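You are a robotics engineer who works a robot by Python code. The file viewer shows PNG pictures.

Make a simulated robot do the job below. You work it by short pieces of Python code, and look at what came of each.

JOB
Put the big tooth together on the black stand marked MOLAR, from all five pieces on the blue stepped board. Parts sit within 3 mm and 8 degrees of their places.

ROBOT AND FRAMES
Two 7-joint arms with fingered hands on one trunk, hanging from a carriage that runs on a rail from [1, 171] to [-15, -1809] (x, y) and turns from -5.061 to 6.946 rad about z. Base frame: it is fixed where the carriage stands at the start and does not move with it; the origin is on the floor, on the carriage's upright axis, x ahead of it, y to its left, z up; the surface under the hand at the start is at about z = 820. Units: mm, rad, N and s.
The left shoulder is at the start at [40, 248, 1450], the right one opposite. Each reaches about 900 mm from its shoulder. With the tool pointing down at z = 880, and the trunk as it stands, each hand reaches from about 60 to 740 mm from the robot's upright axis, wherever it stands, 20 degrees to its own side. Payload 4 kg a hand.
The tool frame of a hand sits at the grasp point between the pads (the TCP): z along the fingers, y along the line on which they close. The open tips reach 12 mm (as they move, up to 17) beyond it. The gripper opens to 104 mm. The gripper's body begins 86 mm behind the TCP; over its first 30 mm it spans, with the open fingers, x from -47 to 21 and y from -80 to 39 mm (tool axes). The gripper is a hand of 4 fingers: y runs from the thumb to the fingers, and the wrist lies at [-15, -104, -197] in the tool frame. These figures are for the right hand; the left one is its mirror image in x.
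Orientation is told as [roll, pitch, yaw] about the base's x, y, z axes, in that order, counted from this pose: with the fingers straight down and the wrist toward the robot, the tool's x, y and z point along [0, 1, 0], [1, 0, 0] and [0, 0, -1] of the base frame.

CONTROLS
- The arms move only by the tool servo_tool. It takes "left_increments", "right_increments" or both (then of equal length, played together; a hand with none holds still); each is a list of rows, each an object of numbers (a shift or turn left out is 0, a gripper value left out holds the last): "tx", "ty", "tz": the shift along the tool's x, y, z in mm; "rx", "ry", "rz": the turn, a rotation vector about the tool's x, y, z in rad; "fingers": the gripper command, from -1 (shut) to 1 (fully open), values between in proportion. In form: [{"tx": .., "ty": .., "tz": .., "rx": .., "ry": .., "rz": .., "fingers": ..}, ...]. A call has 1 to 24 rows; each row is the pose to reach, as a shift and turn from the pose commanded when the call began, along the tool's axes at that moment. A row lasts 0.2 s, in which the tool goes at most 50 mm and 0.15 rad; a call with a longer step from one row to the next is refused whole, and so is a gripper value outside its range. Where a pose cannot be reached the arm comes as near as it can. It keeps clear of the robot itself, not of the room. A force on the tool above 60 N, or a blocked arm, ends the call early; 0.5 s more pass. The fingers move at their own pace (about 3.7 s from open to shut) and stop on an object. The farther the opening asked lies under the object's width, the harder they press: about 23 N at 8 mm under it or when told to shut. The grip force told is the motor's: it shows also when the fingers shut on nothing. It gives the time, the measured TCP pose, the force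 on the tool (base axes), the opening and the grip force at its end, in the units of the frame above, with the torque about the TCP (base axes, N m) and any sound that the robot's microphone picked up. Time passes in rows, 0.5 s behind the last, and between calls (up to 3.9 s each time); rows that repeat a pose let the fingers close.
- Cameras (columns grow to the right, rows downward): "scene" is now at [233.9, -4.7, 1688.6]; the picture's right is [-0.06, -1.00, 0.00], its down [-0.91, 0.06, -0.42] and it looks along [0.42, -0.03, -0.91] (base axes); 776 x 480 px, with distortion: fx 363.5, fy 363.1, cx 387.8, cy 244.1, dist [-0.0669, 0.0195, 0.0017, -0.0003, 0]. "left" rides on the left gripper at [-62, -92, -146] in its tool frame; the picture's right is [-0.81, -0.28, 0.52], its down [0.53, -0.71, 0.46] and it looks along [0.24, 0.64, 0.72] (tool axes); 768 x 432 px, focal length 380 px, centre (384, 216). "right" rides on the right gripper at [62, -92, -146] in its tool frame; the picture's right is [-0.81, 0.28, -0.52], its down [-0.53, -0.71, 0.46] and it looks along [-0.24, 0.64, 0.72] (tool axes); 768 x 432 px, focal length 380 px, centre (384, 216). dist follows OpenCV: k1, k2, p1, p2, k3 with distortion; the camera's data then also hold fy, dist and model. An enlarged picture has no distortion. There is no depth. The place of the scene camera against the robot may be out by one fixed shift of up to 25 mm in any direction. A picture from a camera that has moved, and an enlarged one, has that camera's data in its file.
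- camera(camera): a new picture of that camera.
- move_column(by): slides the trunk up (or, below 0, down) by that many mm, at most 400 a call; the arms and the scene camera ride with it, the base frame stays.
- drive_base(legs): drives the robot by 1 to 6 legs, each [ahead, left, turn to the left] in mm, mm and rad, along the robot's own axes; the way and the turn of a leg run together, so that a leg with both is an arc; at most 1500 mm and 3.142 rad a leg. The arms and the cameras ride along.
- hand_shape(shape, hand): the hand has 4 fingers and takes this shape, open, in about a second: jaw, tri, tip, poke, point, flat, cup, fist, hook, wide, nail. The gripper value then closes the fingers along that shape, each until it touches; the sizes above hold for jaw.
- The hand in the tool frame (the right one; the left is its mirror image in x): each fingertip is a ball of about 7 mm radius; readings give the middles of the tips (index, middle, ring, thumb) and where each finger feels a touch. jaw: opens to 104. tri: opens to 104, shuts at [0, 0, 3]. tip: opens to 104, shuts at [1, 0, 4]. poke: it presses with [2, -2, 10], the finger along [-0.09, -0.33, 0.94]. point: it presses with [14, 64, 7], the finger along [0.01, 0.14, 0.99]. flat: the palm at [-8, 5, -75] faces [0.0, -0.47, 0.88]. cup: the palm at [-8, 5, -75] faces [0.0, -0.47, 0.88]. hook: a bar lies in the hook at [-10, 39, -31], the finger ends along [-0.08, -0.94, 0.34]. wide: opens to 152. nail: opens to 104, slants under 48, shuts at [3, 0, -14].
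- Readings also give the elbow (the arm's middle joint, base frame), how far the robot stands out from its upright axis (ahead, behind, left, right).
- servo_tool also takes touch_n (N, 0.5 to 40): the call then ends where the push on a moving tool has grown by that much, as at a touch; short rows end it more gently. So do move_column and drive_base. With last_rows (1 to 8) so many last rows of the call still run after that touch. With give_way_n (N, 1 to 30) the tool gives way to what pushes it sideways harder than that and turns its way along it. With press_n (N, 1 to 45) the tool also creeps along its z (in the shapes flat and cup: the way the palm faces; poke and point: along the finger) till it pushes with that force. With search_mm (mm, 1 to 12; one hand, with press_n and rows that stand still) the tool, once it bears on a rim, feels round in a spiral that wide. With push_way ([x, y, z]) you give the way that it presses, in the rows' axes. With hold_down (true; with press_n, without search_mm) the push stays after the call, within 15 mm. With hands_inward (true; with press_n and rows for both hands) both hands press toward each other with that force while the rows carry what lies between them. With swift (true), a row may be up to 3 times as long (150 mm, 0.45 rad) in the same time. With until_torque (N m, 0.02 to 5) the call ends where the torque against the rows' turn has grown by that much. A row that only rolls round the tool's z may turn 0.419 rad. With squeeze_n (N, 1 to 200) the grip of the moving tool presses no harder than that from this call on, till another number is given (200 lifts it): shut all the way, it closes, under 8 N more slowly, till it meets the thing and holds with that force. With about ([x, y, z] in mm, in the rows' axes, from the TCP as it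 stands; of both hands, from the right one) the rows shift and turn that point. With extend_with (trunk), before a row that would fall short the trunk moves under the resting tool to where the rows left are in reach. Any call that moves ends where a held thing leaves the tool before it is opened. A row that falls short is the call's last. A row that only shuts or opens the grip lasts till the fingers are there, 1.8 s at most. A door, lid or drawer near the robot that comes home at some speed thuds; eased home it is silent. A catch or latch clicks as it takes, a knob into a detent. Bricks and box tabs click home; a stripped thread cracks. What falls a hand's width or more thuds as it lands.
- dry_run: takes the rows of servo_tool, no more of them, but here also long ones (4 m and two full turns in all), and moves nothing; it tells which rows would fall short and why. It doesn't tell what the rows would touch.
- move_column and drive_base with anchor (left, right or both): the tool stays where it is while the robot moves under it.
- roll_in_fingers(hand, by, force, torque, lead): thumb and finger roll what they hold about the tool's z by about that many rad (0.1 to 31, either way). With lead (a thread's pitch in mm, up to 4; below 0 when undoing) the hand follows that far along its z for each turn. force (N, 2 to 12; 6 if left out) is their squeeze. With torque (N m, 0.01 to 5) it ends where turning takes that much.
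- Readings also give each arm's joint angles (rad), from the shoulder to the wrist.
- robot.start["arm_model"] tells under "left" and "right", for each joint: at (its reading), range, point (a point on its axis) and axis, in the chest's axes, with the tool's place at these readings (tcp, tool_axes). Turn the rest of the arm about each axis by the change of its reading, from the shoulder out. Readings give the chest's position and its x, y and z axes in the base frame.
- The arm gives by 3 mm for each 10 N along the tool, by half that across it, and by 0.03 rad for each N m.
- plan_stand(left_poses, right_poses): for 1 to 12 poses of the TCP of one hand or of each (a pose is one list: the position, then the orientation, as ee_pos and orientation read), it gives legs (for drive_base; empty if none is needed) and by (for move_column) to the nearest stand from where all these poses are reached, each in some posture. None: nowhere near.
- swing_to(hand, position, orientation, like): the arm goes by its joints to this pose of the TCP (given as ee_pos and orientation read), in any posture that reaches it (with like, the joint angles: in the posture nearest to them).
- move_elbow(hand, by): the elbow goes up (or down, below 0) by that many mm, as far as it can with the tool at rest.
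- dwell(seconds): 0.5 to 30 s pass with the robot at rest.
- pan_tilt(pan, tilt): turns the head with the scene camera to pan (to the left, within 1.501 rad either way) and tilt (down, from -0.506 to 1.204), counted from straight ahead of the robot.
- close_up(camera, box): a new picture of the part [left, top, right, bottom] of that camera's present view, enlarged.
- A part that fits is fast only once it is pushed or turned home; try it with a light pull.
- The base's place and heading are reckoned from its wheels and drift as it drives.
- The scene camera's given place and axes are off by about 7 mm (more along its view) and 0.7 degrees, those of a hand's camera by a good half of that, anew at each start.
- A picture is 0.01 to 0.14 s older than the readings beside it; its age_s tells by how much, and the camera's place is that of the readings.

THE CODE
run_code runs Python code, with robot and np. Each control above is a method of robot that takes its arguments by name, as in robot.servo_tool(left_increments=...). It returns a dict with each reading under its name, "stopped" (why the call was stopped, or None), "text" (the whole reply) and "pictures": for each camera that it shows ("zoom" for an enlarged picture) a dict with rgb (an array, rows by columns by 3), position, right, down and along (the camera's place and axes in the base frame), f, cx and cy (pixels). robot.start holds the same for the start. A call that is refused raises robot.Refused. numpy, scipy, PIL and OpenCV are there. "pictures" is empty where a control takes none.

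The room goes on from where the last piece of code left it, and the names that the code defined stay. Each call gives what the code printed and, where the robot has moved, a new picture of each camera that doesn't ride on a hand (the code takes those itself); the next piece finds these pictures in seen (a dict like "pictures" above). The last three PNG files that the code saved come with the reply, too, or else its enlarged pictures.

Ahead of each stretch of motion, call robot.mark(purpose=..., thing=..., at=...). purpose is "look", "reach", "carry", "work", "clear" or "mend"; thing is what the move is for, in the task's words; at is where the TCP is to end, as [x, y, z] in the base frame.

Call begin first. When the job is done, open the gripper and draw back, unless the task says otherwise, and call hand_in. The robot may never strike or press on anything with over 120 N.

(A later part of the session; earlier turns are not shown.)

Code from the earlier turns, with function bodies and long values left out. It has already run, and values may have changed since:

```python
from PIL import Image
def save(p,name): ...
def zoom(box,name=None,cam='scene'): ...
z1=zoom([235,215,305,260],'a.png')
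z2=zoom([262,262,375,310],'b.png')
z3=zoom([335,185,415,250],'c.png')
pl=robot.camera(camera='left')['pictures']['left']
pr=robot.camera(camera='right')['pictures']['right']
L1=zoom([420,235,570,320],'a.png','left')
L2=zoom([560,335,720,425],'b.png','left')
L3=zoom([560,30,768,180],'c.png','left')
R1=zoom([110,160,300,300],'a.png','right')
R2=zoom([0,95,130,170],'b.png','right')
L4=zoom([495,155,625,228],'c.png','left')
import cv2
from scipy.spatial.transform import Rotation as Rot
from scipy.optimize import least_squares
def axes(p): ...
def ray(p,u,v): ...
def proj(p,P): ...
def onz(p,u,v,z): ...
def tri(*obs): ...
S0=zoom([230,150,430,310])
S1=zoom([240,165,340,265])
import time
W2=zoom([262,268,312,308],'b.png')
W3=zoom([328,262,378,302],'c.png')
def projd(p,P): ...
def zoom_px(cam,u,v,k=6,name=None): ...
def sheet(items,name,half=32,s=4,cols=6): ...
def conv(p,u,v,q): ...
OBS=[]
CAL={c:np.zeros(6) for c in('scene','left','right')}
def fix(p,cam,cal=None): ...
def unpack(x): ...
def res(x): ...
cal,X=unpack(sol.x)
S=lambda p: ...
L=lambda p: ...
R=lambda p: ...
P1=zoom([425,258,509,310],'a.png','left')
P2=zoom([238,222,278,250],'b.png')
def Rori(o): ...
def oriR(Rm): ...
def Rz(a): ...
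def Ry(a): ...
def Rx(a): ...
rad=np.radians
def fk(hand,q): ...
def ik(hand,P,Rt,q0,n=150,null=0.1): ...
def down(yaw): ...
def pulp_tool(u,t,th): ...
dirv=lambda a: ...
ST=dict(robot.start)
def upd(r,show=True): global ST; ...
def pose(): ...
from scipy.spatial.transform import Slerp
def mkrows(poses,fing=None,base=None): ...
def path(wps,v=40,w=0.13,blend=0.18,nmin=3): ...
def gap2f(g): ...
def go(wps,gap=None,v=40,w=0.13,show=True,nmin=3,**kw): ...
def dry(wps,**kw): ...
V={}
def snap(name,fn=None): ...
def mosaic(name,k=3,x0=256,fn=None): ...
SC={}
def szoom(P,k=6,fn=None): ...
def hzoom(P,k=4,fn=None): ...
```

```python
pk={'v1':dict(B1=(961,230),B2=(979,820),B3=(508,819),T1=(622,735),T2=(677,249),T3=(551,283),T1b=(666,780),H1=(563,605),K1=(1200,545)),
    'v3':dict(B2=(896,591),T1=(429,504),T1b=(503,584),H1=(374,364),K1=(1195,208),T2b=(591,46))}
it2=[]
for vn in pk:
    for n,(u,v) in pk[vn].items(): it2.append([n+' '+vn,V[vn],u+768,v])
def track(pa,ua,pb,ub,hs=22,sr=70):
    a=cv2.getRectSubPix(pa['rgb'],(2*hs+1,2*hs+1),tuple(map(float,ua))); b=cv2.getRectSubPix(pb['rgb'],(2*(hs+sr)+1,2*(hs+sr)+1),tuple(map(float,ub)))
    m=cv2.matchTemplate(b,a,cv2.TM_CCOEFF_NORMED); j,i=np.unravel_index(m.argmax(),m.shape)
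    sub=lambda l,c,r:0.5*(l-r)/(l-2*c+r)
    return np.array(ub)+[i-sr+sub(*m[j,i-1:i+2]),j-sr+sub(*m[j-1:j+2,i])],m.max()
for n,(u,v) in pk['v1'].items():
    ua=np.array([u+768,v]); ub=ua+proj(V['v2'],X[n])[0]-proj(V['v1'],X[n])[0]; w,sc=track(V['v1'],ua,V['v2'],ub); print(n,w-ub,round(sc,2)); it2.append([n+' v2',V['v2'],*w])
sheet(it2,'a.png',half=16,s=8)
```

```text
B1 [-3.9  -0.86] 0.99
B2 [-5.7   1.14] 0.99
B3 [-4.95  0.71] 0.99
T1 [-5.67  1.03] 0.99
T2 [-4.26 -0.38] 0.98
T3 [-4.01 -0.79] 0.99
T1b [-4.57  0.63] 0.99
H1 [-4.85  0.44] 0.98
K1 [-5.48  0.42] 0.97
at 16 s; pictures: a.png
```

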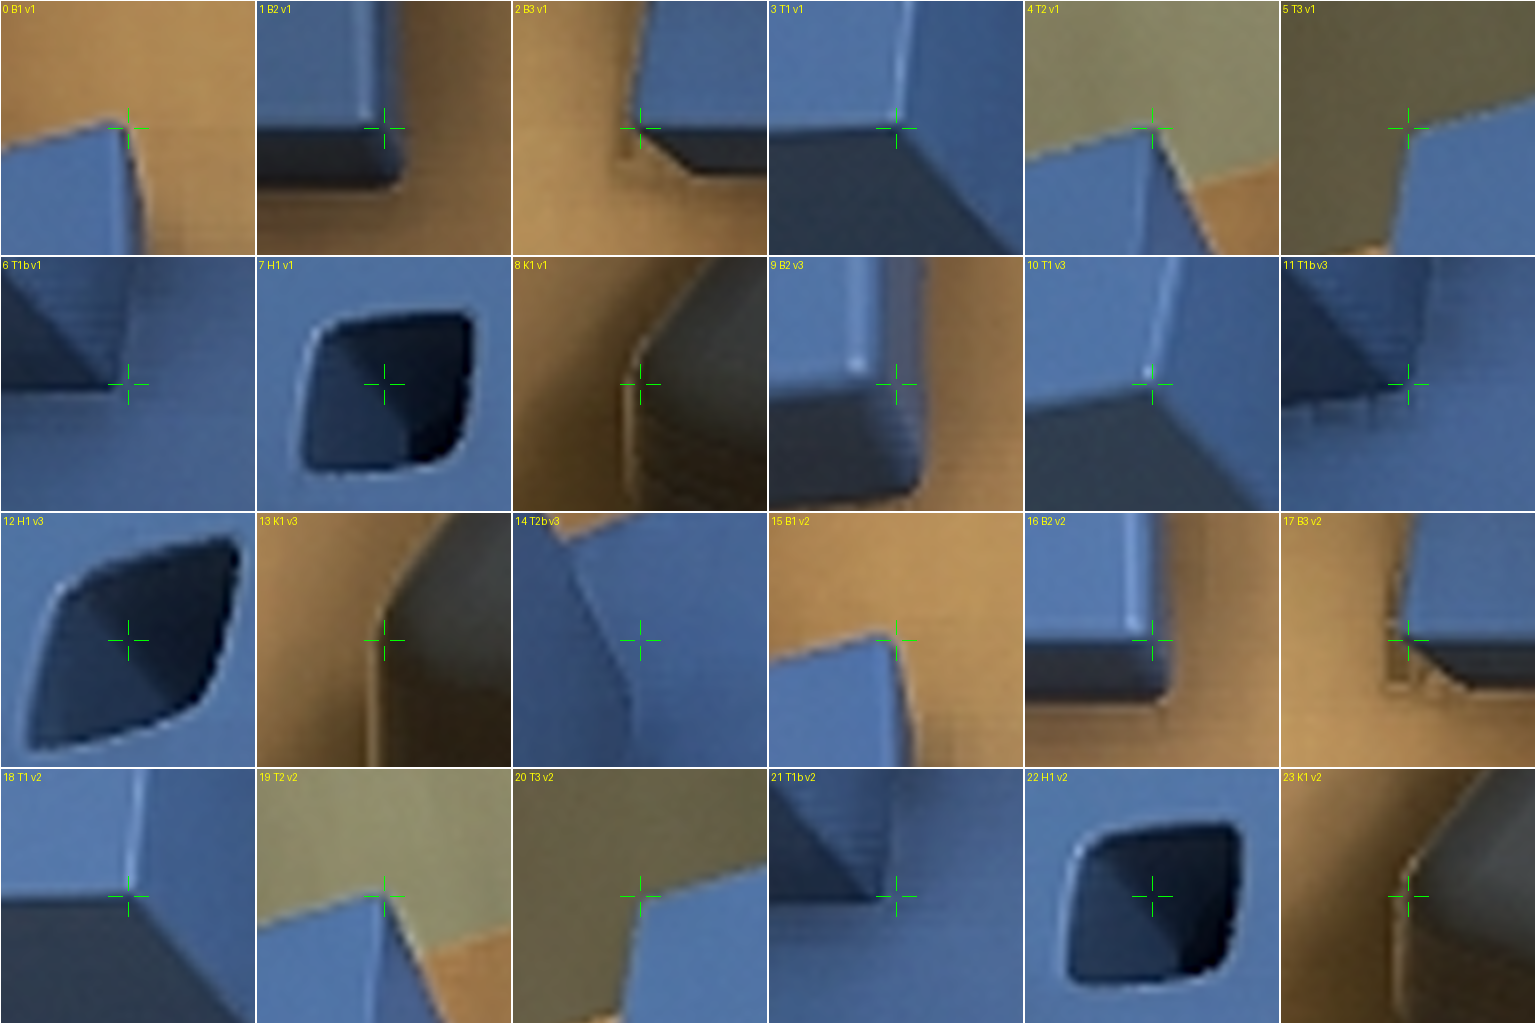

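```python
from scipy.ndimage import map_coordinates,gaussian_filter1d
c1=[(-3,-8),(-3,0),(-8,1),(3,-2),(0,-3),(1,6),(-10,6),(2,8),(-5,-10)]; c3=[(-15,0),(2,2),(4,2),(4,4),(-5,-10),(-8,62)]
for o in OBS: o[2]['g']={'scene':'s0','left':'start','right':'r0'}[o[1]]
for p in (L1,L2,L3,L4,P1,pl): p['g']='start'
for p in (z1,z2,z3,W2,W3,P2,S0,S1): p['g']='s0'
for p in (R1,R2,pr): p['g']='r0'
for k in V: V[k]['g']=k
OB=[o for o in OBS if o[0] not in('SN','SF','RC')]
for it,c in zip(it2,c1+c3+c1):
    lab=it[0].split()[0]; OB.append((lab,'left',it[1],it[2]+c[0]/8,it[3]+c[1]/8,0.25 if lab not in('K1','T2b') else 1.0))
def se(a,b,n,N=96):
    t=np.arange(N)*2*np.pi/N; c,s=np.cos(t),np.sin(t); r=(abs(c)**n+abs(s)**n)**(-1/n); return np.c_[a*r*c,b*r*s,0*t]
def rimpts(m,N=96): return se(*m[4:7],N)@Rz(rad(m[3])).T+np.array(m[:3])
def back(p,uv,z):
    d=np.c_[(uv[:,0]-p['cx'])/p['f'],(uv[:,1]-p['cy'])/p['f'],np.ones(len(uv))]@axes(p).T; o=np.array(p['position']); return o+d*((z-o[2])/d[:,2])[:,None]
def sedist(Q,a,b,n):
    x,y=abs(Q[:,0])/a+1e-9,abs(Q[:,1])/b+1e-9; F=(x**n+y**n)**(1/n); g=F**(1-n)*np.hypot(x**(n-1)/a,y**(n-1)/b); return (F-1)/g
def rimres(p,uv,m): return sedist((back(p,uv,m[2])-m[:3])@Rz(rad(m[3])),*m[4:7])
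def edges(p,uv,rng,thr=3,sig=1.0):
    tg=np.roll(uv,-1,0)-np.roll(uv,1,0); nr=np.c_[tg[:,1],-tg[:,0]]; nr/=np.linalg.norm(nr,axis=1)[:,None]
    s=np.arange(-rng-2,rng+2.01,0.5); Q=uv[:,None,:]+nr[:,None,:]*s[None,:,None]-0.5
    I=np.stack([map_coordinates(p['rgb'][...,c].astype(float),[Q[...,1],Q[...,0]],order=1,mode='nearest') for c in range(3)],-1)
    G=np.linalg.norm(gaussian_filter1d(I,2*sig,axis=1,order=1),axis=2)*2; G[:,:4]=0; G[:,-4:]=0
    j=G.argmax(1); i=np.arange(len(uv)); l,c,r=G[i,j-1],G[i,j],G[i,j+1]; off=s[j]+0.25*(l-r)/(l-2*c+r-1e-9)
    E=uv+nr*off[:,None]; H,W=p['rgb'].shape[:2]
    ok=(c>thr)&(l>0)&(r>0)&(E[:,0]>3)&(E[:,0]<W-3)&(E[:,1]>3)&(E[:,1]<H-3); return E,ok
def fitrim(p,m,free=(0,1,3,4,5,6),rngs=(2.5,1.2,0.6,0.4),keep=None):
    m=np.array(m,float); free=list(free)
    for k,rg in enumerate(rngs):
        sc=p['f']/((m[:3]-p['position'])@p['along']); E,ok=edges(p,proj(p,rimpts(m)),max(1.5,rg*sc))
        if keep is not None: ok&=keep(E)
        E=E[ok]; fr=free if k else [f for f in free if f<4]
        def f(x):
            mm=m.copy(); mm[fr]=x; return rimres(p,E,mm)
        m[fr]=least_squares(f,m[fr],loss='cauchy',f_scale=max(0.15,rg/4)).x
    e=rimres(p,E,m); g=abs(e)<0.35; return m,E[g],e[g].std()
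def overlay(p,curves=(),pts=(),pad=40,size=512,box=None):
    cs=[proj(p,c) for c in curves]; A=np.concatenate(cs+list(pts))
    if box is None:
        lo,hi=A.min(0)-pad,A.max(0)+pad; w=(hi-lo).max(); lo=(lo+hi)/2-w/2
    else: lo=np.array(box[:2],float); w=box[2]
    s=size/w; im=cv2.warpAffine(p['rgb'],np.array([[s,0,-lo[0]*s+.5*s-.5],[0,s,-lo[1]*s+.5*s-.5]]),(size,size),flags=cv2.INTER_CUBIC)
    for c in cs: cv2.polylines(im,[np.round(((c-lo)*s-.5)*8).astype(np.int32)],True,(0,255,0),1,cv2.LINE_AA,3)
    for E in pts:
        for e in E: cv2.circle(im,tuple(np.round((e-lo)*s-.5).astype(int).tolist()),1,(0,0,255),-1)
    return im
def tile(ims,fn,cols=3):
    ims=list(ims); cols=min(cols,len(ims))
    while len(ims)%cols: ims.append(np.zeros_like(ims[0]))
    Image.fromarray(np.vstack([np.hstack(ims[i:i+cols]) for i in range(0,len(ims),cols)])).save(fn)
RIM=[]; ims=[]
for cam,p,u,v in [('left',L2,346,215),('scene',W2,374,228),('left',V['v1'],729+768,1078),('left',V['v2'],None,None),('left',V['v3'],521+768,921)]:
    q=fix(p,cam); c=onz(q,u,v,885) if u else np.array([514.5,215,885])
    m,E,sd=fitrim(q,[*c,28,27,21,2.6]); print('root',p['g'],m,len(E),round(sd,3)); RIM.append(('root',cam,p,E)); ims.append(overlay(q,[rimpts(m)],[E],size=380))
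for cam,p,uvs in [('scene',z3,[(361,200),(407,144)]),('left',L3,[(608,153),(607,90)]),('right',R1,[(402,126),(489,109)])]:
    q=fix(p,cam); cs=[];Es=[]
    for nm,(u,v) in zip(('SN','SF'),uvs):
        m,E,sd=fitrim(q,[*onz(q,u,v,894.4),-38.5,11,15,2.6]); print(nm,p['g'],m,len(E),round(sd,3)); RIM.append((nm,cam,p,E)); cs.append(rimpts(m)); Es.append(E)
    ims.append(overlay(q,cs,Es,size=380))
tile(ims,'a.png',4)
```

```text
root start [515.62 213.68 885.    27.63  26.5   21.73   2.59] 93 0.084
root s0 [515.25 213.46 885.    27.47  26.56  21.73   2.59] 94 0.088
code16:18: RuntimeWarning: invalid value encountered in power
  x,y=abs(Q[:,0])/a+1e-9,abs(Q[:,1])/b+1e-9; F=(x**n+y**n)**(1/n); g=F**(1-n)*np.hypot(x**(n-1)/a,y**(n-1)/b); return (F-1)/g
root v1 [515.56 211.55 885.    27.39  26.39  21.61   2.6 ] 94 0.093
root v2 [514.9  213.43 885.    27.39  26.47  21.68   2.6 ] 94 0.091
root v3 [514.94 210.28 885.    27.51  26.01  21.28   2.6 ] 96 0.089
SN s0 [696.71   7.84 894.4  -38.33  10.72  15.11   2.76] 93 0.077
SF s0 [717.6   -8.68 894.4  -38.36  10.75  15.31   2.69] 89 0.104
SN start [697.12   8.41 894.4  -37.92  10.72  15.01   2.81] 96 0.075
SF start [718.14  -8.05 894.4  -37.99  10.67  15.03   2.82] 95 0.092
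SN r0 [697.14   7.09 894.4  -37.95  10.63  14.99   2.76] 94 0.078
SF r0 [718.01  -9.28 894.4  -38.1   10.62  15.06   2.76] 92 0.085
at 16 s; pictures: a.png
```

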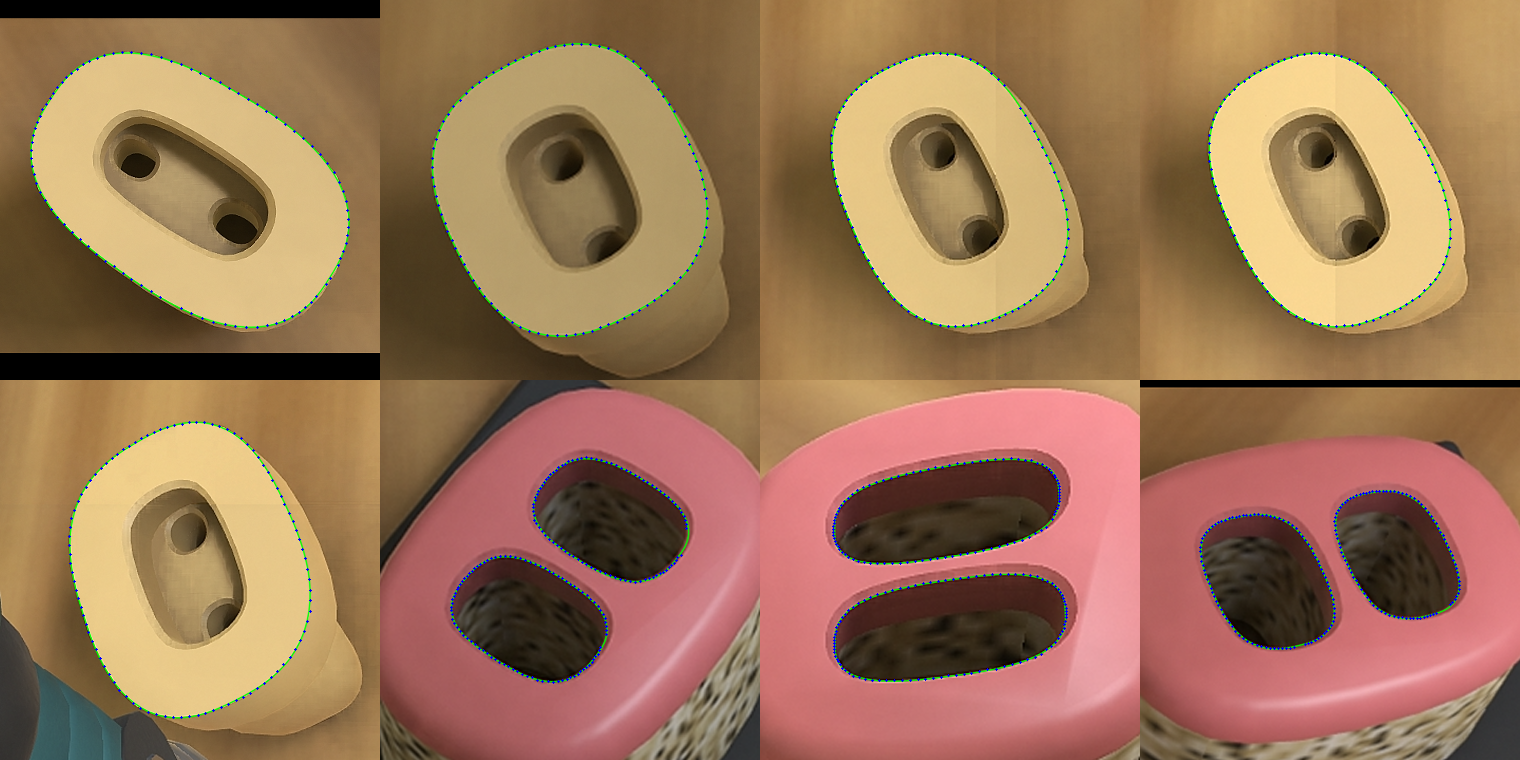

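```python
PRE={'start','s0','r0','v1'}
PAR={'cal_'+c:CAL[c].copy() for c in CAL}; PAR['pre']=np.zeros(3)
for n in set(o[0] for o in OB): PAR['X'+n]=X[n].copy()
PAR['Mroot']=np.array([515,213,885,27.5,26.5,21.7,2.6]); PAR['Mstand']=np.array([707.5,0,894.4,-38,10.7,15,2.8,13.3])
def fx(p,par=None):
    par=PAR if par is None else par; g=p.get('g'); cam=p.get('cam') or ('scene' if p['rgb'].shape[1]==776 else ('right' if g=='r0' else 'left'))
    c=par['cal_'+cam]+par.get('n_'+str(g),0); A=axes(p); B=A@cv2.Rodrigues(c[3:])[0]; o=np.array(p['position'])+A@c[:3]
    if g in PRE: Q=Rz(par['pre'][2]); B=Q@B; o=Q@o+[*par['pre'][:2],0]
    q=dict(p); q['position']=o; q['right'],q['down'],q['along']=B.T; return q
def rimof(nm,par):
    if nm in('SN','SF'):
        m=par['Mstand'].copy(); m[:3]+=dirv(m[3])*m[7]*(1 if nm=='SF' else -1); return m[:7]
    return par['M'+nm]
EXTRA=[]
def BA():
    for p in [o[2] for o in OB]+[o[2] for o in RIM]: PAR.setdefault('n_'+p['g'],np.zeros(6))
    ks=sorted(PAR); ix=np.r_[0,np.cumsum([len(PAR[k]) for k in ks])]
    un=lambda x:{k:x[ix[i]:ix[i+1]] for i,k in enumerate(ks)}
    def res(x):
        par=un(x); r=[]; X={k[1:]:v for k,v in par.items() if k[0]=='X'}; C={}
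        def F(p):
            if id(p) not in C: C[id(p)]=fx(p,par)
            return C[id(p)]
        for lab,cam,p,u,v,s in OB:
            q=F(p); e=proj(q,X[lab])[0]-(u+.5,v+.5); r+=list(e*((X[lab]-q['position'])@q['along'])/q['f']/s)
        for nm,cam,p,E in RIM: r+=list(rimres(F(p),E,rimof(nm,par))/0.4)
        r+=list(par['cal_scene'][:3]/12)+list(par['cal_scene'][3:]/0.008)+list(par['pre']/[2,2,0.01])
        for c in('left','right'): r+=list(par['cal_'+c][:3]/2.5)+list(par['cal_'+c][3:]/0.0045)
        for k in ks:
            if k[:2]=='n_': r+=list(par[k]/(([3]*3+[.003]*3) if k[2]=='s' and k!='n_start' else ([.3]*3+[.001]*3)))
        for g in (['B1','B2','B3','T1b','T2b'],['T1','T2','T3','H1'],['K1','K2','K3'],['TC','TL']):
            r+=[(X[n][2]-X[g[0]][2])/0.3 for n in g[1:]]
        r+=list((X['T1']-X['T1b'])[:2]/0.3)+list((X['T2']-X['T2b'])[:2]/0.3)
        r.append((X['B1'][2]-X['TC'][2]-4)/1.)
        a=X['B1']-X['B2']; a/=np.linalg.norm(a); r.append(a@(X['B3']-X['B2'])/0.4); r.append(a@(X['T3']-X['T2'])/0.4); r.append(np.cross(a,X['T2']-X['T1'])[2]/0.4)
        for e in EXTRA: r+=list(e(par))
        return np.array(r)
    sol=least_squares(res,np.concatenate([PAR[k] for k in ks]),x_scale='jac',max_nfev=8)
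    PAR.update(un(sol.x)); sd=un(np.sqrt(np.diag(np.linalg.inv(sol.jac.T@sol.jac)))); print('cost',sol.cost,len(sol.fun))
    for k in ks:
        if k[:2] in('ca','n_'): print(k,PAR[k][:3],np.degrees(PAR[k][3:]))
        elif k=='pre': print(k,PAR[k][:2],np.degrees(PAR[k][2]))
        elif k[0]=='M' or k in('XB2','XT1','XK1','XH1'): print(k,PAR[k],sd[k][:3])
t=time.time(); BA(); print(time.time()-t)
def balls(p,tips,tcp,r=7):
    out=[]
    for t in tips:
        c=tcp[0]+tcp[1]@np.array(t); d=c-p['position']; d/=np.linalg.norm(d); a=np.cross(d,[0,0,1.]); a/=np.linalg.norm(a); b=np.cross(d,a); s=np.linspace(0,2*np.pi,40)[:,None]; out.append(c+r*(np.cos(s)*a+np.sin(s)*b))
    return out
q=fx(V['v3']); tile([overlay(q,[b],size=400) for b in balls(q,[ST['left_fingertips'][i] for i in(0,1,3)],pose())],'a.png')
```

```text
cost 53.0931246747571 1213
Mroot [515.12 215.6  876.4   27.56  27.07  22.17   2.59] [1.16 1.12 2.12]
Mstand [711.1   -2.14 886.32 -38.09  10.93  15.4    2.77  13.6 ] [1.23 1.14 2.16]
XB2 [607.37 151.42 823.69] [1.13 1.05 2.28]
XH1 [685.14 282.99 867.86] [1.24 1.15 2.2 ]
XK1 [694.26  80.03 830.46] [1.42 1.12 2.48]
XT1 [628.25 256.15 867.86] [1.17 1.11 2.19]
cal_left [-0.72  1.85  0.58] [-0.23 -0.18 -0.07]
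cal_right [ 1.13  1.43 -0.73] [-0.18  0.4   0.07]
cal_scene [  3.19 -14.67  -3.91] [-0.39 -0.   -0.54]
n_r0 [ 0.02  0.02 -0.01] [-0.01  0.02  0.  ]
n_s0 [ 0.2  -0.92 -0.24] [-0.06 -0.   -0.08]
n_start [-0.    0.07  0.09] [ 0.   -0.01  0.04]
n_v1 [-0.16 -0.14 -0.25] [ 0.06 -0.03 -0.06]
n_v2 [ 0.5  -0.28  0.29] [-0.03  0.04 -0.06]
n_v3 [-0.35  0.37 -0.12] [-0.04 -0.01  0.07]
pre [-0.85  0.9 ] -0.023728155938541898
1.9395887851715088
at 16 s; pictures: a.png
```

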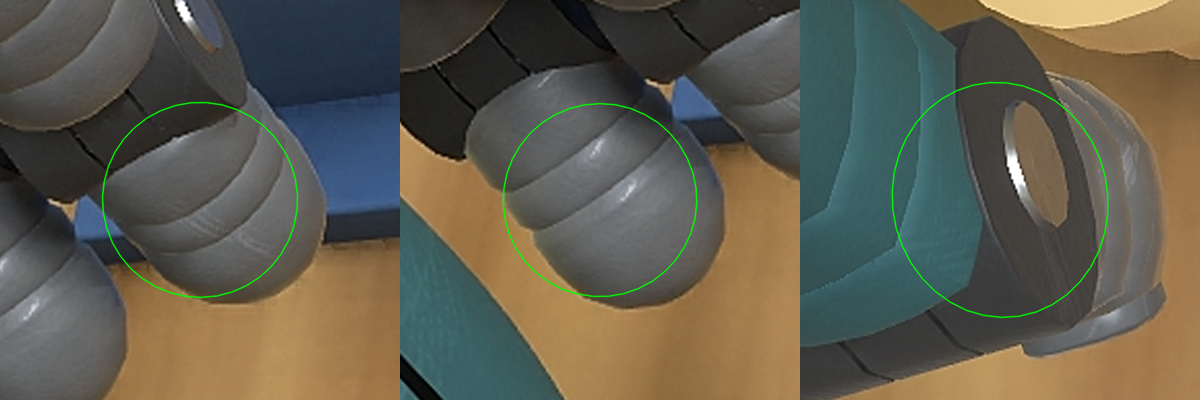

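```python
tcp3=pose(); tips3=[np.array(ST['left_fingertips'][i]) for i in(0,1)]
FT=[]
for t in tips3:
    c=tcp3[0]+tcp3[1]@t; FT.append((c,proj(q,c+1.45*q['right']+0.25*q['down'])[0]))
def exF(par):
    p=dict(V['v3']); p['g']='none'; q=fx(p,par)
    return np.concatenate([(proj(q,c)[0]-uv)*((c-q['position'])@q['along'])/q['f']/0.7 for c,uv in FT])
EXTRA[:]=[exF,lambda par:[(par['XTC'][2]-820)/2.5]]
BA()
m=PAR['Mroot']
def lay(m,dz,a,b,n=2.6,dx=0):
    mm=np.array(m[:7],float); mm[2]+=dz; mm[:3]+=dirv(mm[3])*dx; mm[4:7]=a,b,n; return rimpts(mm)
cs=[rimpts(m),lay(m,-16,26,21),lay(m,820-m[2],6,9,2.6,-13.6),lay(m,820-m[2],6,9,2.6,13.6)]
zz=hzoom([515,215,860],3.5); zz['g']='v3'
tile([overlay(fx(zz),cs,size=700),overlay(fx(W2),cs,size=700)],'a.png'); save(zz,'b.png')
```

```text
cost 54.21579291554587 1218
Mroot [514.5  216.67 877.33  27.54  27.09  22.19   2.59] [0.72 0.85 1.13]
Mstand [710.61  -1.36 887.14 -38.11  10.93  15.41   2.77  13.61] [1.04 1.   1.31]
XB2 [606.81 152.4  824.55] [0.77 0.82 1.33]
XH1 [684.68 284.05 868.78] [0.92 0.89 1.25]
XK1 [693.77  80.9  831.26] [1.21 0.96 1.77]
XT1 [627.75 257.21 868.78] [0.81 0.84 1.24]
cal_left [-2.27  1.96 -0.11] [-0.23 -0.17 -0.05]
cal_right [ 0.98  0.97 -1.83] [-0.17  0.39  0.1 ]
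cal_scene [  2.5  -14.96  -5.65] [-0.41 -0.01 -0.52]
n_r0 [ 0.01  0.01 -0.03] [-0.01  0.02  0.  ]
n_s0 [ 0.16 -0.94 -0.35] [-0.06 -0.   -0.07]
n_start [ 0.04  0.14 -0.06] [-0.    0.01  0.04]
n_v1 [-0.14 -0.26 -0.14] [ 0.07 -0.04 -0.06]
n_v2 [ 0.49 -0.29  0.29] [-0.03  0.04 -0.06]
n_v3 [-0.32  0.4  -0.09] [-0.04 -0.01  0.07]
pre [-1.06  0.86] -0.022921064557733243
at 16 s; pictures: a.png, b.png
```

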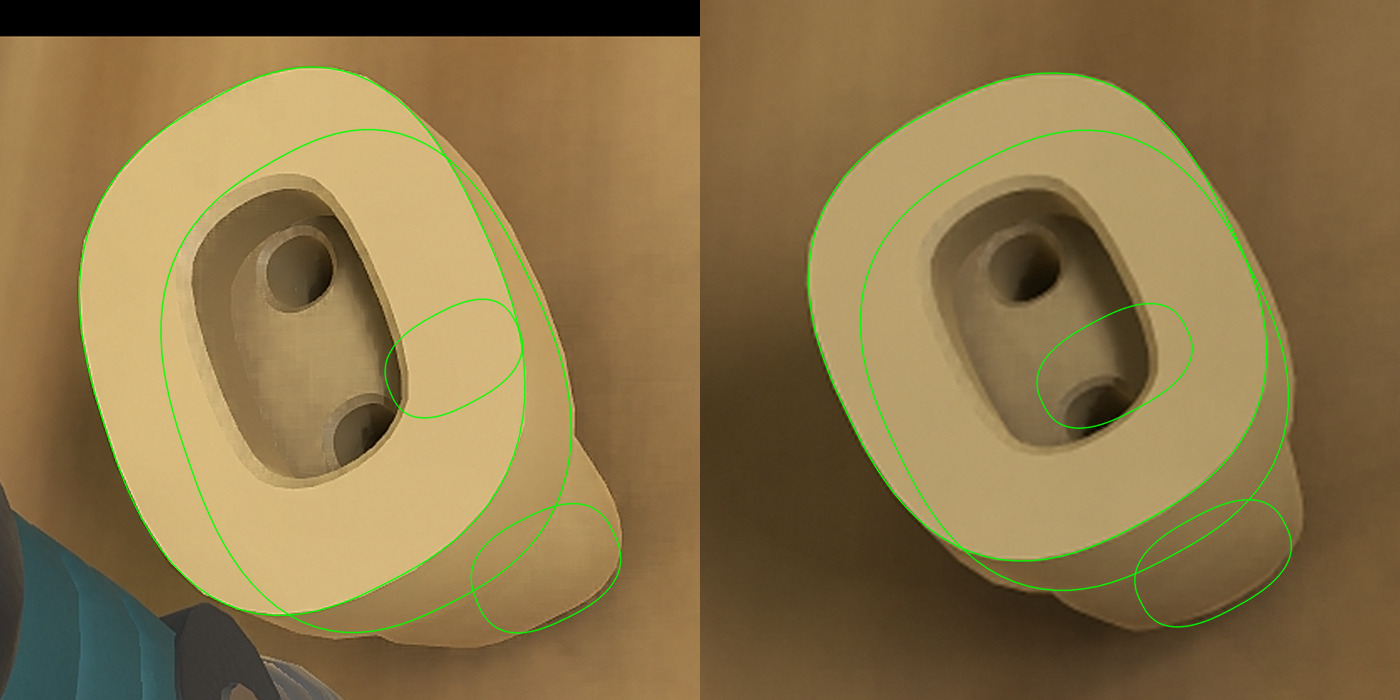

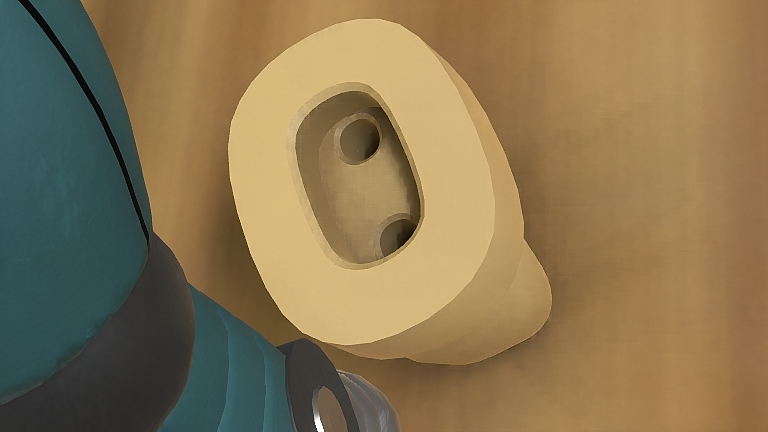

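```python
robot.mark(purpose='reach',thing='root piece of the big tooth',at=[514.5,216.7,874.3])
go([([514.5,216.7,900],down(27.5)),([514.5,216.7,874.3],None)],v=20)
e=pose()[0]-[514.5,216.7,874.3]
def grip(n,rows=1,f=-1,show=True,**kw):
    return upd(robot.servo_tool(left_increments=[{'fingers':f}]*rows,squeeze_n=n,**kw),show)
if np.linalg.norm(e)<1.6: grip(10,2)
mosaic('v4',fn='a.png');
```

```text
t: 17.6
left_ee_pos: [517.2, 217.0, 873.0]
left_orientation: [0.005, 0.003, 0.479]
left_ft_force: [-0.1, 0.3, 0.2]
left_wrist_torque: [-0.01, -0.01, 0.0]
left_finger_gap: 75.4
left_grasp_force: 0.0
left_shape: tri
left_fingertips: [[-9.3, 44.6, 4.3], [7.9, 44.7, 3.4], [24.2, -7.3, -54.5], [0.4, -46.1, 3.1]]
left_joint angles: [-0.855, 0.237, 0.391, 1.939, -0.211, -0.984, 1.412]
left_elbow: [149.5, 349.9, 1223.3]
left joints allow a turn about the tool's z of: [0.873, -3.84]
robot x, y, heading: [3.9, -2.1, -0.883]
chest position: [0.5, 0.7, 1452.7]
head pan, tilt: [0.948, 0.951]
at 18 s; pictures: scene, a.png
```

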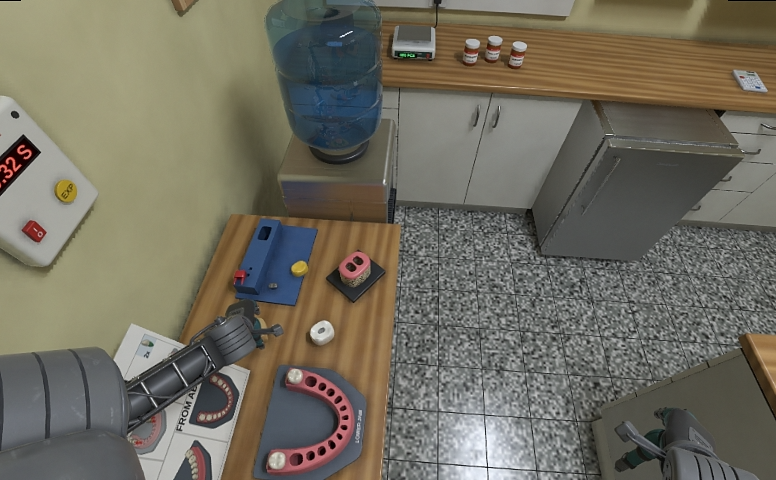

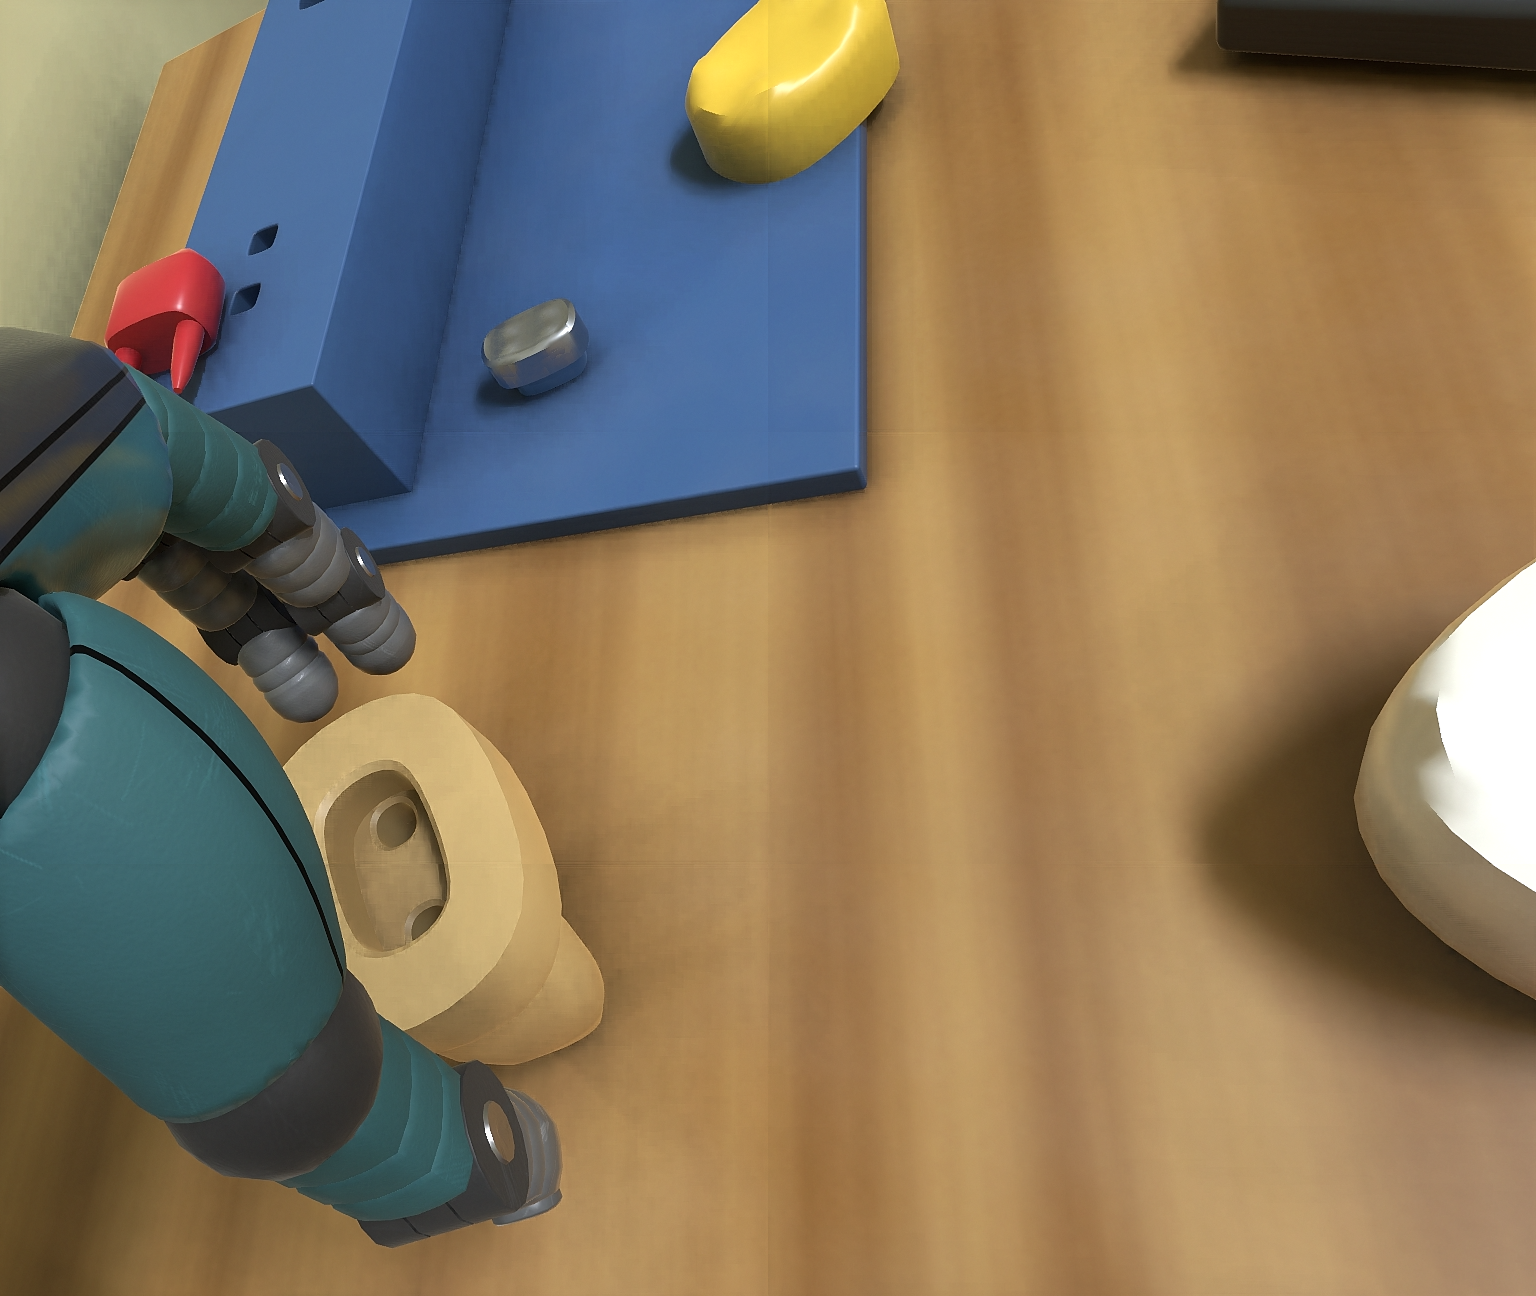

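```python
r=robot.camera(camera='left'); print(r.keys(), r['text'])
p0,Rm=V['start']['tcp']; MNT=(Rm.T@(V['start']['position']-p0),Rm.T@axes(V['start'])); print(MNT[0])
def tcp_of(p):
    Rm=axes(p)@MNT[1].T; return np.array(p['position'])-Rm@MNT[0],Rm
for k in V: print(k,V[k]['tcp'][0],tcp_of(V[k])[0],np.degrees(oriR(V[k]['tcp'][1])),np.degrees(oriR(tcp_of(V[k])[1])))
V['v4']['g']='v4'; q=fx(V['v4'])
m,E,sd=fitrim(q,PAR['Mroot'],free=(0,1,3),keep=lambda E:~((E[:,0]-768<300+ (E[:,1]-750)*0.42)&(E[:,1]>750))); print(m,len(E),sd)
RIM.append(('root','left',V['v4'],E))
it3=[[n,V['v4'],u+768,v] for n,(u,v) in dict(B2=(860,470),T1=(315,387),T1b=(413,491),H1=(263,239)).items()]
for it in it3: print(it[0],proj(q,PAR['X'+it[0]])[0]-it[2:])
sheet(it3,'a.png',half=16,s=8); tile([overlay(q,[rimpts(m)],[E])],'b.png')
F4=hzoom([655,220,832],6,'c.png'); F4['g']='v4'
```

```text
dict_keys(['stopped', 'text', 'taken', 'pictures']) taken
[ -63.1   -91.05 -145.29]
start [ 561.9  291.6 1100. ] [ 561.9  291.6 1100. ] [ 0.   -0.06  0.  ] [ 0.   -0.06 -0.  ]
v1 [ 515.4  213.  1068.7] [ 515.25  211.63 1069.03] [-0.29 -0.17 28.13] [-0.11 -0.27 28.1 ]
v2 [ 513.6  220.6 1069.4] [ 510.72  220.88 1070.24] [ 0.11  0.06 28.59] [ 0.18 -0.08 28.48]
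v3 [510.4 213.4 930.3] [510.77 211.83 930.88] [ 0.11  0.06 28.07] [ 0.14  0.05 28.13]
v4 [517.2 217.  873. ] [516.38 217.79 874.71] [ 0.29  0.17 27.44] [ 0.3  -0.05 27.56]
[515.39 218.54 877.33  28.12  27.09  22.19   2.59] 42 0.13843588081307875
B2 [7.48 3.03]
T1 [6.66 2.29]
T1b [7.21 4.91]
H1 [8.81 5.83]
at 18 s; pictures: a.png, b.png, c.png
```

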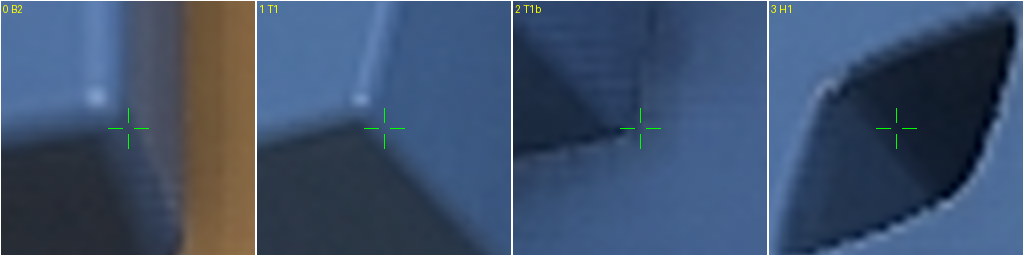

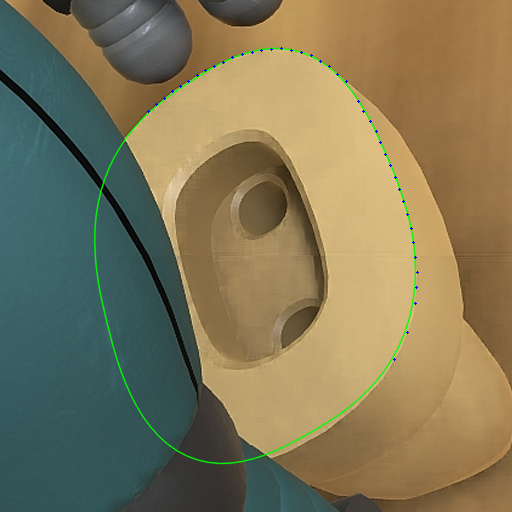

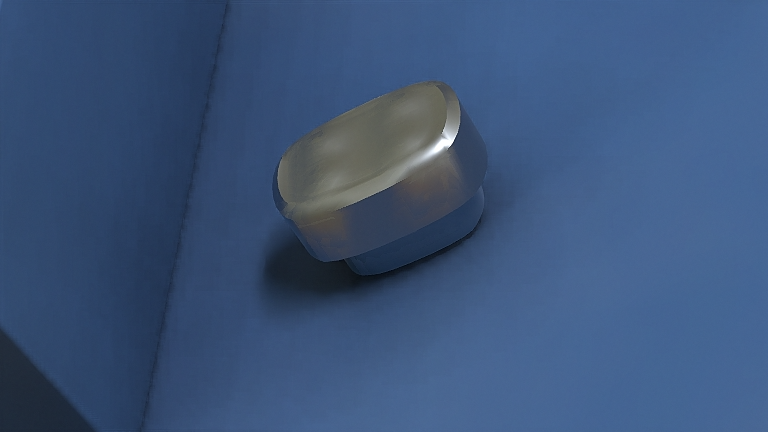

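```python
MT=np.array([-62.,-92,-146])
MR=Rot.from_matrix([V[k]['tcp'][1].T@axes(V[k]) for k in V]).mean().as_matrix(); MNT=(MT,MR); print(MR.T)
def mul(A,B): return A[0]+A[1]@B[0],A[1]@B[1]
def inv(A): return -A[1].T@A[0],A[1].T
def avg(Ts): return np.mean([T[0] for T in Ts],0),Rot.from_matrix([T[1] for T in Ts]).mean().as_matrix()
def sT(T): return f'{T[0]} {np.degrees(oriR(T[1]))}'
d23=mul(inv(V['v2']['tcp']),(np.array([514,214,930.]),down(28))); d34=mul(inv(V['v3']['tcp']),(np.array([514.5,216.7,874.3]),down(27.5)))
I4=(np.zeros(3),np.eye(3)); to4={'v2':mul(d23,d34),'v3':d34,'v4':I4}
Ts=[mul(T,to4[k]) for k in to4 for T in (V[k]['tcp'],tcp_of(V[k]))]
for T in Ts: print(sT(T))
CMD=avg(Ts); print('CMD',sT(CMD))
TP={k:mul(CMD,inv(to4[k])) for k in to4}
for k in('start','v1'): TP[k]=avg([V[k]['tcp'],tcp_of(V[k])])
def fx(p,par=None):
    par=PAR if par is None else par; g=p.get('g'); cam='scene' if p['rgb'].shape[1]==776 else ('right' if g=='r0' else 'left')
    if cam=='left': o,A=mul(TP[g],MNT)
    else: o,A=np.array(p['position']),axes(p)
    c=par['cal_'+cam]+par.get('n_'+str(g),0); B=A@cv2.Rodrigues(c[3:])[0]; o=o+A@c[:3]
    if g in PRE: Q=Rz(par['pre'][2]); B=Q@B; o=Q@o+[*par['pre'][:2],0]
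    q=dict(p); q['position']=o; q['right'],q['down'],q['along']=B.T; return q
TP['tool']=I4
def intool(p,par=None):
    q=dict(p); q['g']='tool'; return fx(q,par)
def exF(par):
    q=intool(V['v3'],par)
    return np.concatenate([(proj(q,t)[0]-uv)*((t-q['position'])@q['along'])/q['f']/0.7 for t,(c,uv) in zip(tips3,FT)])
EXTRA[0]=exF
for it,c in zip(it3,[(-5,0),(-12,-5),(0,5),(4,8)]): OB.append((it[0],'left',it[1],it[2]+c[0]/8,it[3]+c[1]/8,0.25))
def nsig(g):
    if g in('start','v1'): return [.8]*3+[.002]*3
    if g=='r0' or g[0]=='s': return [1.3]*3+[.003]*3
    return [.5]*3+[.002]*3
def BA(verbose=True):
    for p in [o[2] for o in OB]+[o[2] for o in RIM]: PAR.setdefault('n_'+p['g'],np.zeros(6))
    ks=sorted(PAR); ix=np.r_[0,np.cumsum([len(PAR[k]) for k in ks])]
    un=lambda x:{k:x[ix[i]:ix[i+1]] for i,k in enumerate(ks)}
    def res(x):
        par=un(x); r=[]; X={k[1:]:v for k,v in par.items() if k[0]=='X'}; C={}
        def F(p):
            if id(p) not in C: C[id(p)]=fx(p,par)
            return C[id(p)]
        for lab,cam,p,u,v,s in OB:
            q=F(p); e=proj(q,X[lab])[0]-(u+.5,v+.5); r+=list(e*((X[lab]-q['position'])@q['along'])/q['f']/s)
        for nm,cam,p,E in RIM: r+=list(rimres(F(p),E,rimof(nm,par))/0.3)
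        r+=list(par['cal_scene'][:3]/12)+list(par['cal_scene'][3:]/0.008)+list(par['pre']/[2,2,0.01])
        for c in('left','right'): r+=list(par['cal_'+c][:3]/2.5)+list(par['cal_'+c][3:]/0.0045)
        for k in ks:
            if k[:2]=='n_': r+=list(par[k]/nsig(k[2:]))
        for g in (['B1','B2','B3','T1b','T2b'],['T1','T2','T3','H1'],['K1','K2','K3'],['TC','TL']):
            r+=[(X[n][2]-X[g[0]][2])/0.3 for n in g[1:]]
        r+=list((X['T1']-X['T1b'])[:2]/0.3)+list((X['T2']-X['T2b'])[:2]/0.3)
        r.append((X['B1'][2]-X['TC'][2]-4)/1.)
        a=X['B1']-X['B2']; a/=np.linalg.norm(a); r.append(a@(X['B3']-X['B2'])/0.4); r.append(a@(X['T3']-X['T2'])/0.4); r.append(np.cross(a,X['T2']-X['T1'])[2]/0.4)
        for e in EXTRA: r+=list(e(par))
        return np.array(r)
    sol=least_squares(res,np.concatenate([PAR[k] for k in ks]),x_scale='jac',max_nfev=8)
    PAR.update(un(sol.x)); sd=un(np.sqrt(np.diag(np.linalg.inv(sol.jac.T@sol.jac)))); print('cost',sol.cost,len(sol.fun))
    for k in ks:
        if k[:2] in('ca','n_'):
            if verbose or k=='cal_left': print(k,PAR[k][:3],np.degrees(PAR[k][3:]))
        elif k=='pre': print(k,PAR[k][:2],np.degrees(PAR[k][2]))
        elif k[0]=='M' or k in('XB2','XT1','XK1','XH1'): print(k,PAR[k],sd[k][:3])
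BA()
def true_tcp(g):
    q=fx(V[g]); t=intool(V[g]); return mul((q['position'],axes(q)),inv((t['position'],axes(t))))
T=true_tcp('v4'); print(sT(T),'root in tool',T[1].T@(PAR['Mroot'][:3]-T[0]))
```

```text
[[-0.81 -0.27  0.52]
 [ 0.53 -0.71  0.46]
 [ 0.24  0.64  0.72]]
[518.21 217.22 874.  ] [-0.11 -0.06 27.43]
[516.67 216.83 873.92] [-0.11 -0.11 27.31]
[514.5 216.7 874.3] [ 0.   0.  27.5]
[516.02 214.3  873.95] [-0.03  0.09 27.55]
[517.2 217.  873. ] [ 0.29  0.17 27.44]
[517.59 217.02 873.79] [ 0.24  0.05 27.56]
CMD [516.7  216.51 873.83] [ 0.05  0.02 27.46]
cost 78.26523749987487 1274
Mroot [516.03 215.78 877.97  27.51  26.93  22.07   2.6 ] [0.88 1.05 1.33]
Mstand [710.58  -1.11 887.17 -38.18  10.85  15.31   2.77  13.5 ] [1.3  1.23 1.43]
XB2 [607.65 151.83 825.17] [0.98 1.03 1.49]
XH1 [685.25 282.53 869.38] [1.13 1.17 1.39]
XK1 [693.93  80.69 831.68] [1.41 1.18 1.88]
XT1 [628.65 255.98 869.26] [1.   1.09 1.38]
cal_left [-0.36  0.42  0.99] [-0.29 -0.14  0.09]
cal_right [-0.16  1.06 -0.28] [-0.16  0.22  0.1 ]
cal_scene [  2.96 -17.16  -0.66] [-0.53 -0.07 -0.44]
n_r0 [-0.04  0.29 -0.07] [-0.07  0.1   0.05]
n_s0 [ 0.03 -0.2  -0.01] [-0.07 -0.01 -0.06]
n_start [0.15 0.36 0.71] [-0.04  0.03  0.05]
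n_v1 [-0.01 -0.   -0.2 ] [ 0.02 -0.07 -0.04]
n_v2 [-0.26  0.08  0.33] [ 0.11  0.02 -0.01]
n_v3 [ 0.13  0.52 -1.3 ] [-0.04  0.02  0.03]
n_v4 [ 0.05 -0.68  0.81] [-0.11 -0.02 -0.01]
pre [0.27 0.56] -0.01819102844354532
[517.33 216.87 873.45] [ 0.09  0.1  27.54] root in tool [-0.36 -1.66 -4.51]
at 18 s; pictures: none, as the robot has not moved
```

```python
def rd(): return np.array(ST['left_ee_pos'],float),Rori(ST['left_orientation'])
def pose(): return CMD[0].copy(),CMD[1].copy()
LOG=[]
def brief(r):
    print('t',r['t'],'rd',sT(rd()),'| cmd',sT(CMD),'\n F',r['left_ft_force'],'M',r['left_wrist_torque'],'gap',r['left_finger_gap'],'grip',r['left_grasp_force'],'q',r['left_joint angles'],'elb',r['left_elbow'],'chest',r['chest position'][2])
    std=('t:','left_ee','left_ori','left_ft','left_wr','left_finger_gap','left_grasp','left_shape','left_joint','left_elbow','right','left joints','robot x','chest','head','stands','trunk travel')
    for l in r['text'].split('\n'):
        if not l.startswith(std): print('  ',l)
def run(poses,fing=None,**kw):
    global CMD
    r=upd(robot.servo_tool(left_increments=mkrows(poses,fing),**kw),False)
    if r['stopped'] or 'press_n' in kw or 'give_way_n' in kw: print('RESYNC',r['stopped']); CMD=rd()
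    else: CMD=(np.array(poses[-1][0]),np.array(poses[-1][1]))
    LOG.append((pose(),rd(),r['left_joint angles'],r['chest position'])); brief(r); return r
def go(wps,gap=None,v=40,w=0.13,nmin=3,**kw): return run(path(wps,v,w,nmin=nmin),None if gap is None else gap2f(gap),**kw)
CUR='v4'
def view(name,fn=None,k=3):
    global CUR
    q=mosaic(name,k,fn=fn); q['g']=name; TP[name]=pose(); CUR=name; print(' cam-tcp',sT(tcp_of(q))); return q
def hzoom(P,k=4,fn=None):
    f=dict(V[CUR]); u,v=proj(fx(f),np.array(P,float))[0]*379.5/f['f']; z=zoom_px('left',u,v,k,fn); z['g']=CUR; return z
T=mul(CMD,(np.array([0,-1,-2.]),np.eye(3)))
run([T],gap2f(70),squeeze_n=10)
run([T,T],-1,squeeze_n=10)
view('v5'); zz=hzoom([516,216,865],2.5,'a.png')
```

```text
t 18.2 rd [515.4 216.5 875.4] [ 0.11  0.06 27.56] | cmd [515.81 216.05 875.83] [ 0.05  0.02 27.46] 
 F [-0.2, 0.4, -0.5] M [0.0, 0.05, -0.02] gap 68.8 grip 0.0 q [-0.857, 0.236, 0.393, 1.948, -0.211, -0.99, 1.412] elb [146.2, 349.6, 1223.9] chest 1452.7
   left_fingertips: [[-9.3, 43.6, 4.3], [9.0, 42.0, 3.9], [25.0, -7.4, -55.5], [0.2, -39.8, 2.9]]
t 20.1 rd [515.4 216.5 875.2] [ 0.11  0.06 27.56] | cmd [515.81 216.05 875.83] [ 0.05  0.02 27.46] 
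 F [-1.0, 0.7, 0.0] M [0.0, 0.02, 0.0] gap 49.0 grip 10.4 q [-0.857, 0.236, 0.393, 1.948, -0.211, -0.99, 1.412] elb [146.2, 349.6, 1223.9] chest 1452.7
   left_mean force: [-0.17, -0.04, 0.18]
   left_fingertips: [[-7.6, 30.8, 3.8], [8.6, 31.1, 3.5], [25.5, -5.8, -61.8], [0.4, -33.3, 2.8]]
   left_touch: [[-8.1, 25.9, 3.7], [8.7, 26.3, 3.9], -, [-0.7, -28.2, 3.3]]
 cam-tcp [516.   215.63 873.69] [ 0.13  0.15 27.55]
at 20 s; pictures: scene, a.png
```

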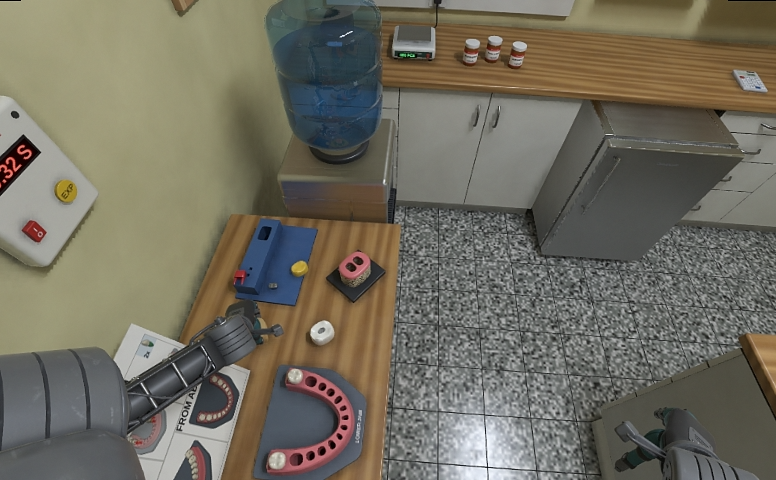

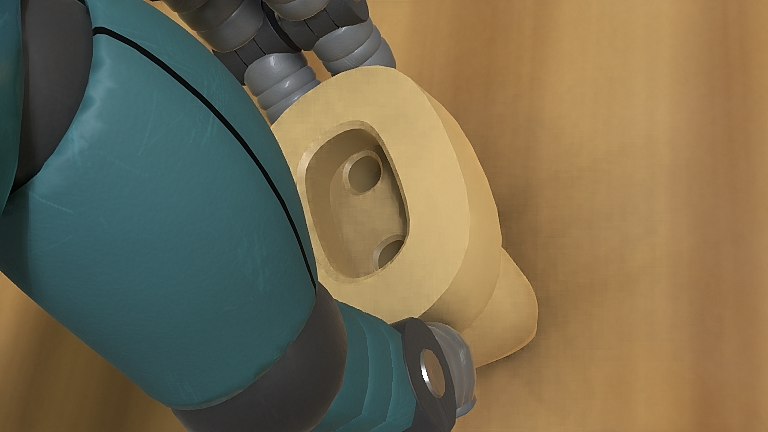

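```python
robot.mark(purpose='carry',thing='root piece, into the sockets of the MOLAR stand',at=[710.6,-1.1,902])
go([([516,216,925],down(24)),([590,145,975],down(-5)),([698.5,40,975],down(-38.2))],v=36,w=0.12)
view('v6','a.png'); s6=szoom([705,10,900],6,'b.png')
```

```text
RESYNC stopped in row 5 (left hand): the arm was blocked (forearm on something outside); the commanded pose is now the measured one
t 21.5 rd [528.8 201.6 935.4] [-0.23 -0.4  18.85] | cmd [528.8 201.6 935.4] [-0.23 -0.4  18.85] 
 F [0.3, -0.7, -0.5] M [-0.02, -0.03, -0.01] gap 48.7 grip 10.2 q [-0.97, 0.326, 0.449, 2.124, -0.084, -1.012, 1.306] elb [156.8, 382.6, 1256.6] chest 1451.4
   left_fingertips: [[-7.6, 30.8, 3.8], [8.6, 31.1, 3.5], [24.7, -5.4, -65.1], [0.4, -33.3, 2.8]]
   left_touch: [[-8.2, 26.2, 3.8], [9.4, 25.9, 4.0], -, [0.4, -28.4, 3.5]]
   the left forearm leant on something, up to 22 N
   stops so far: 1
   stopped in row 5 (left hand): the arm was blocked (forearm on something outside); the commanded pose is now the measured one
 cam-tcp [529.36 200.06 934.97] [-0.07 -0.4  18.85]
at 22 s; pictures: scene, a.png, b.png
```

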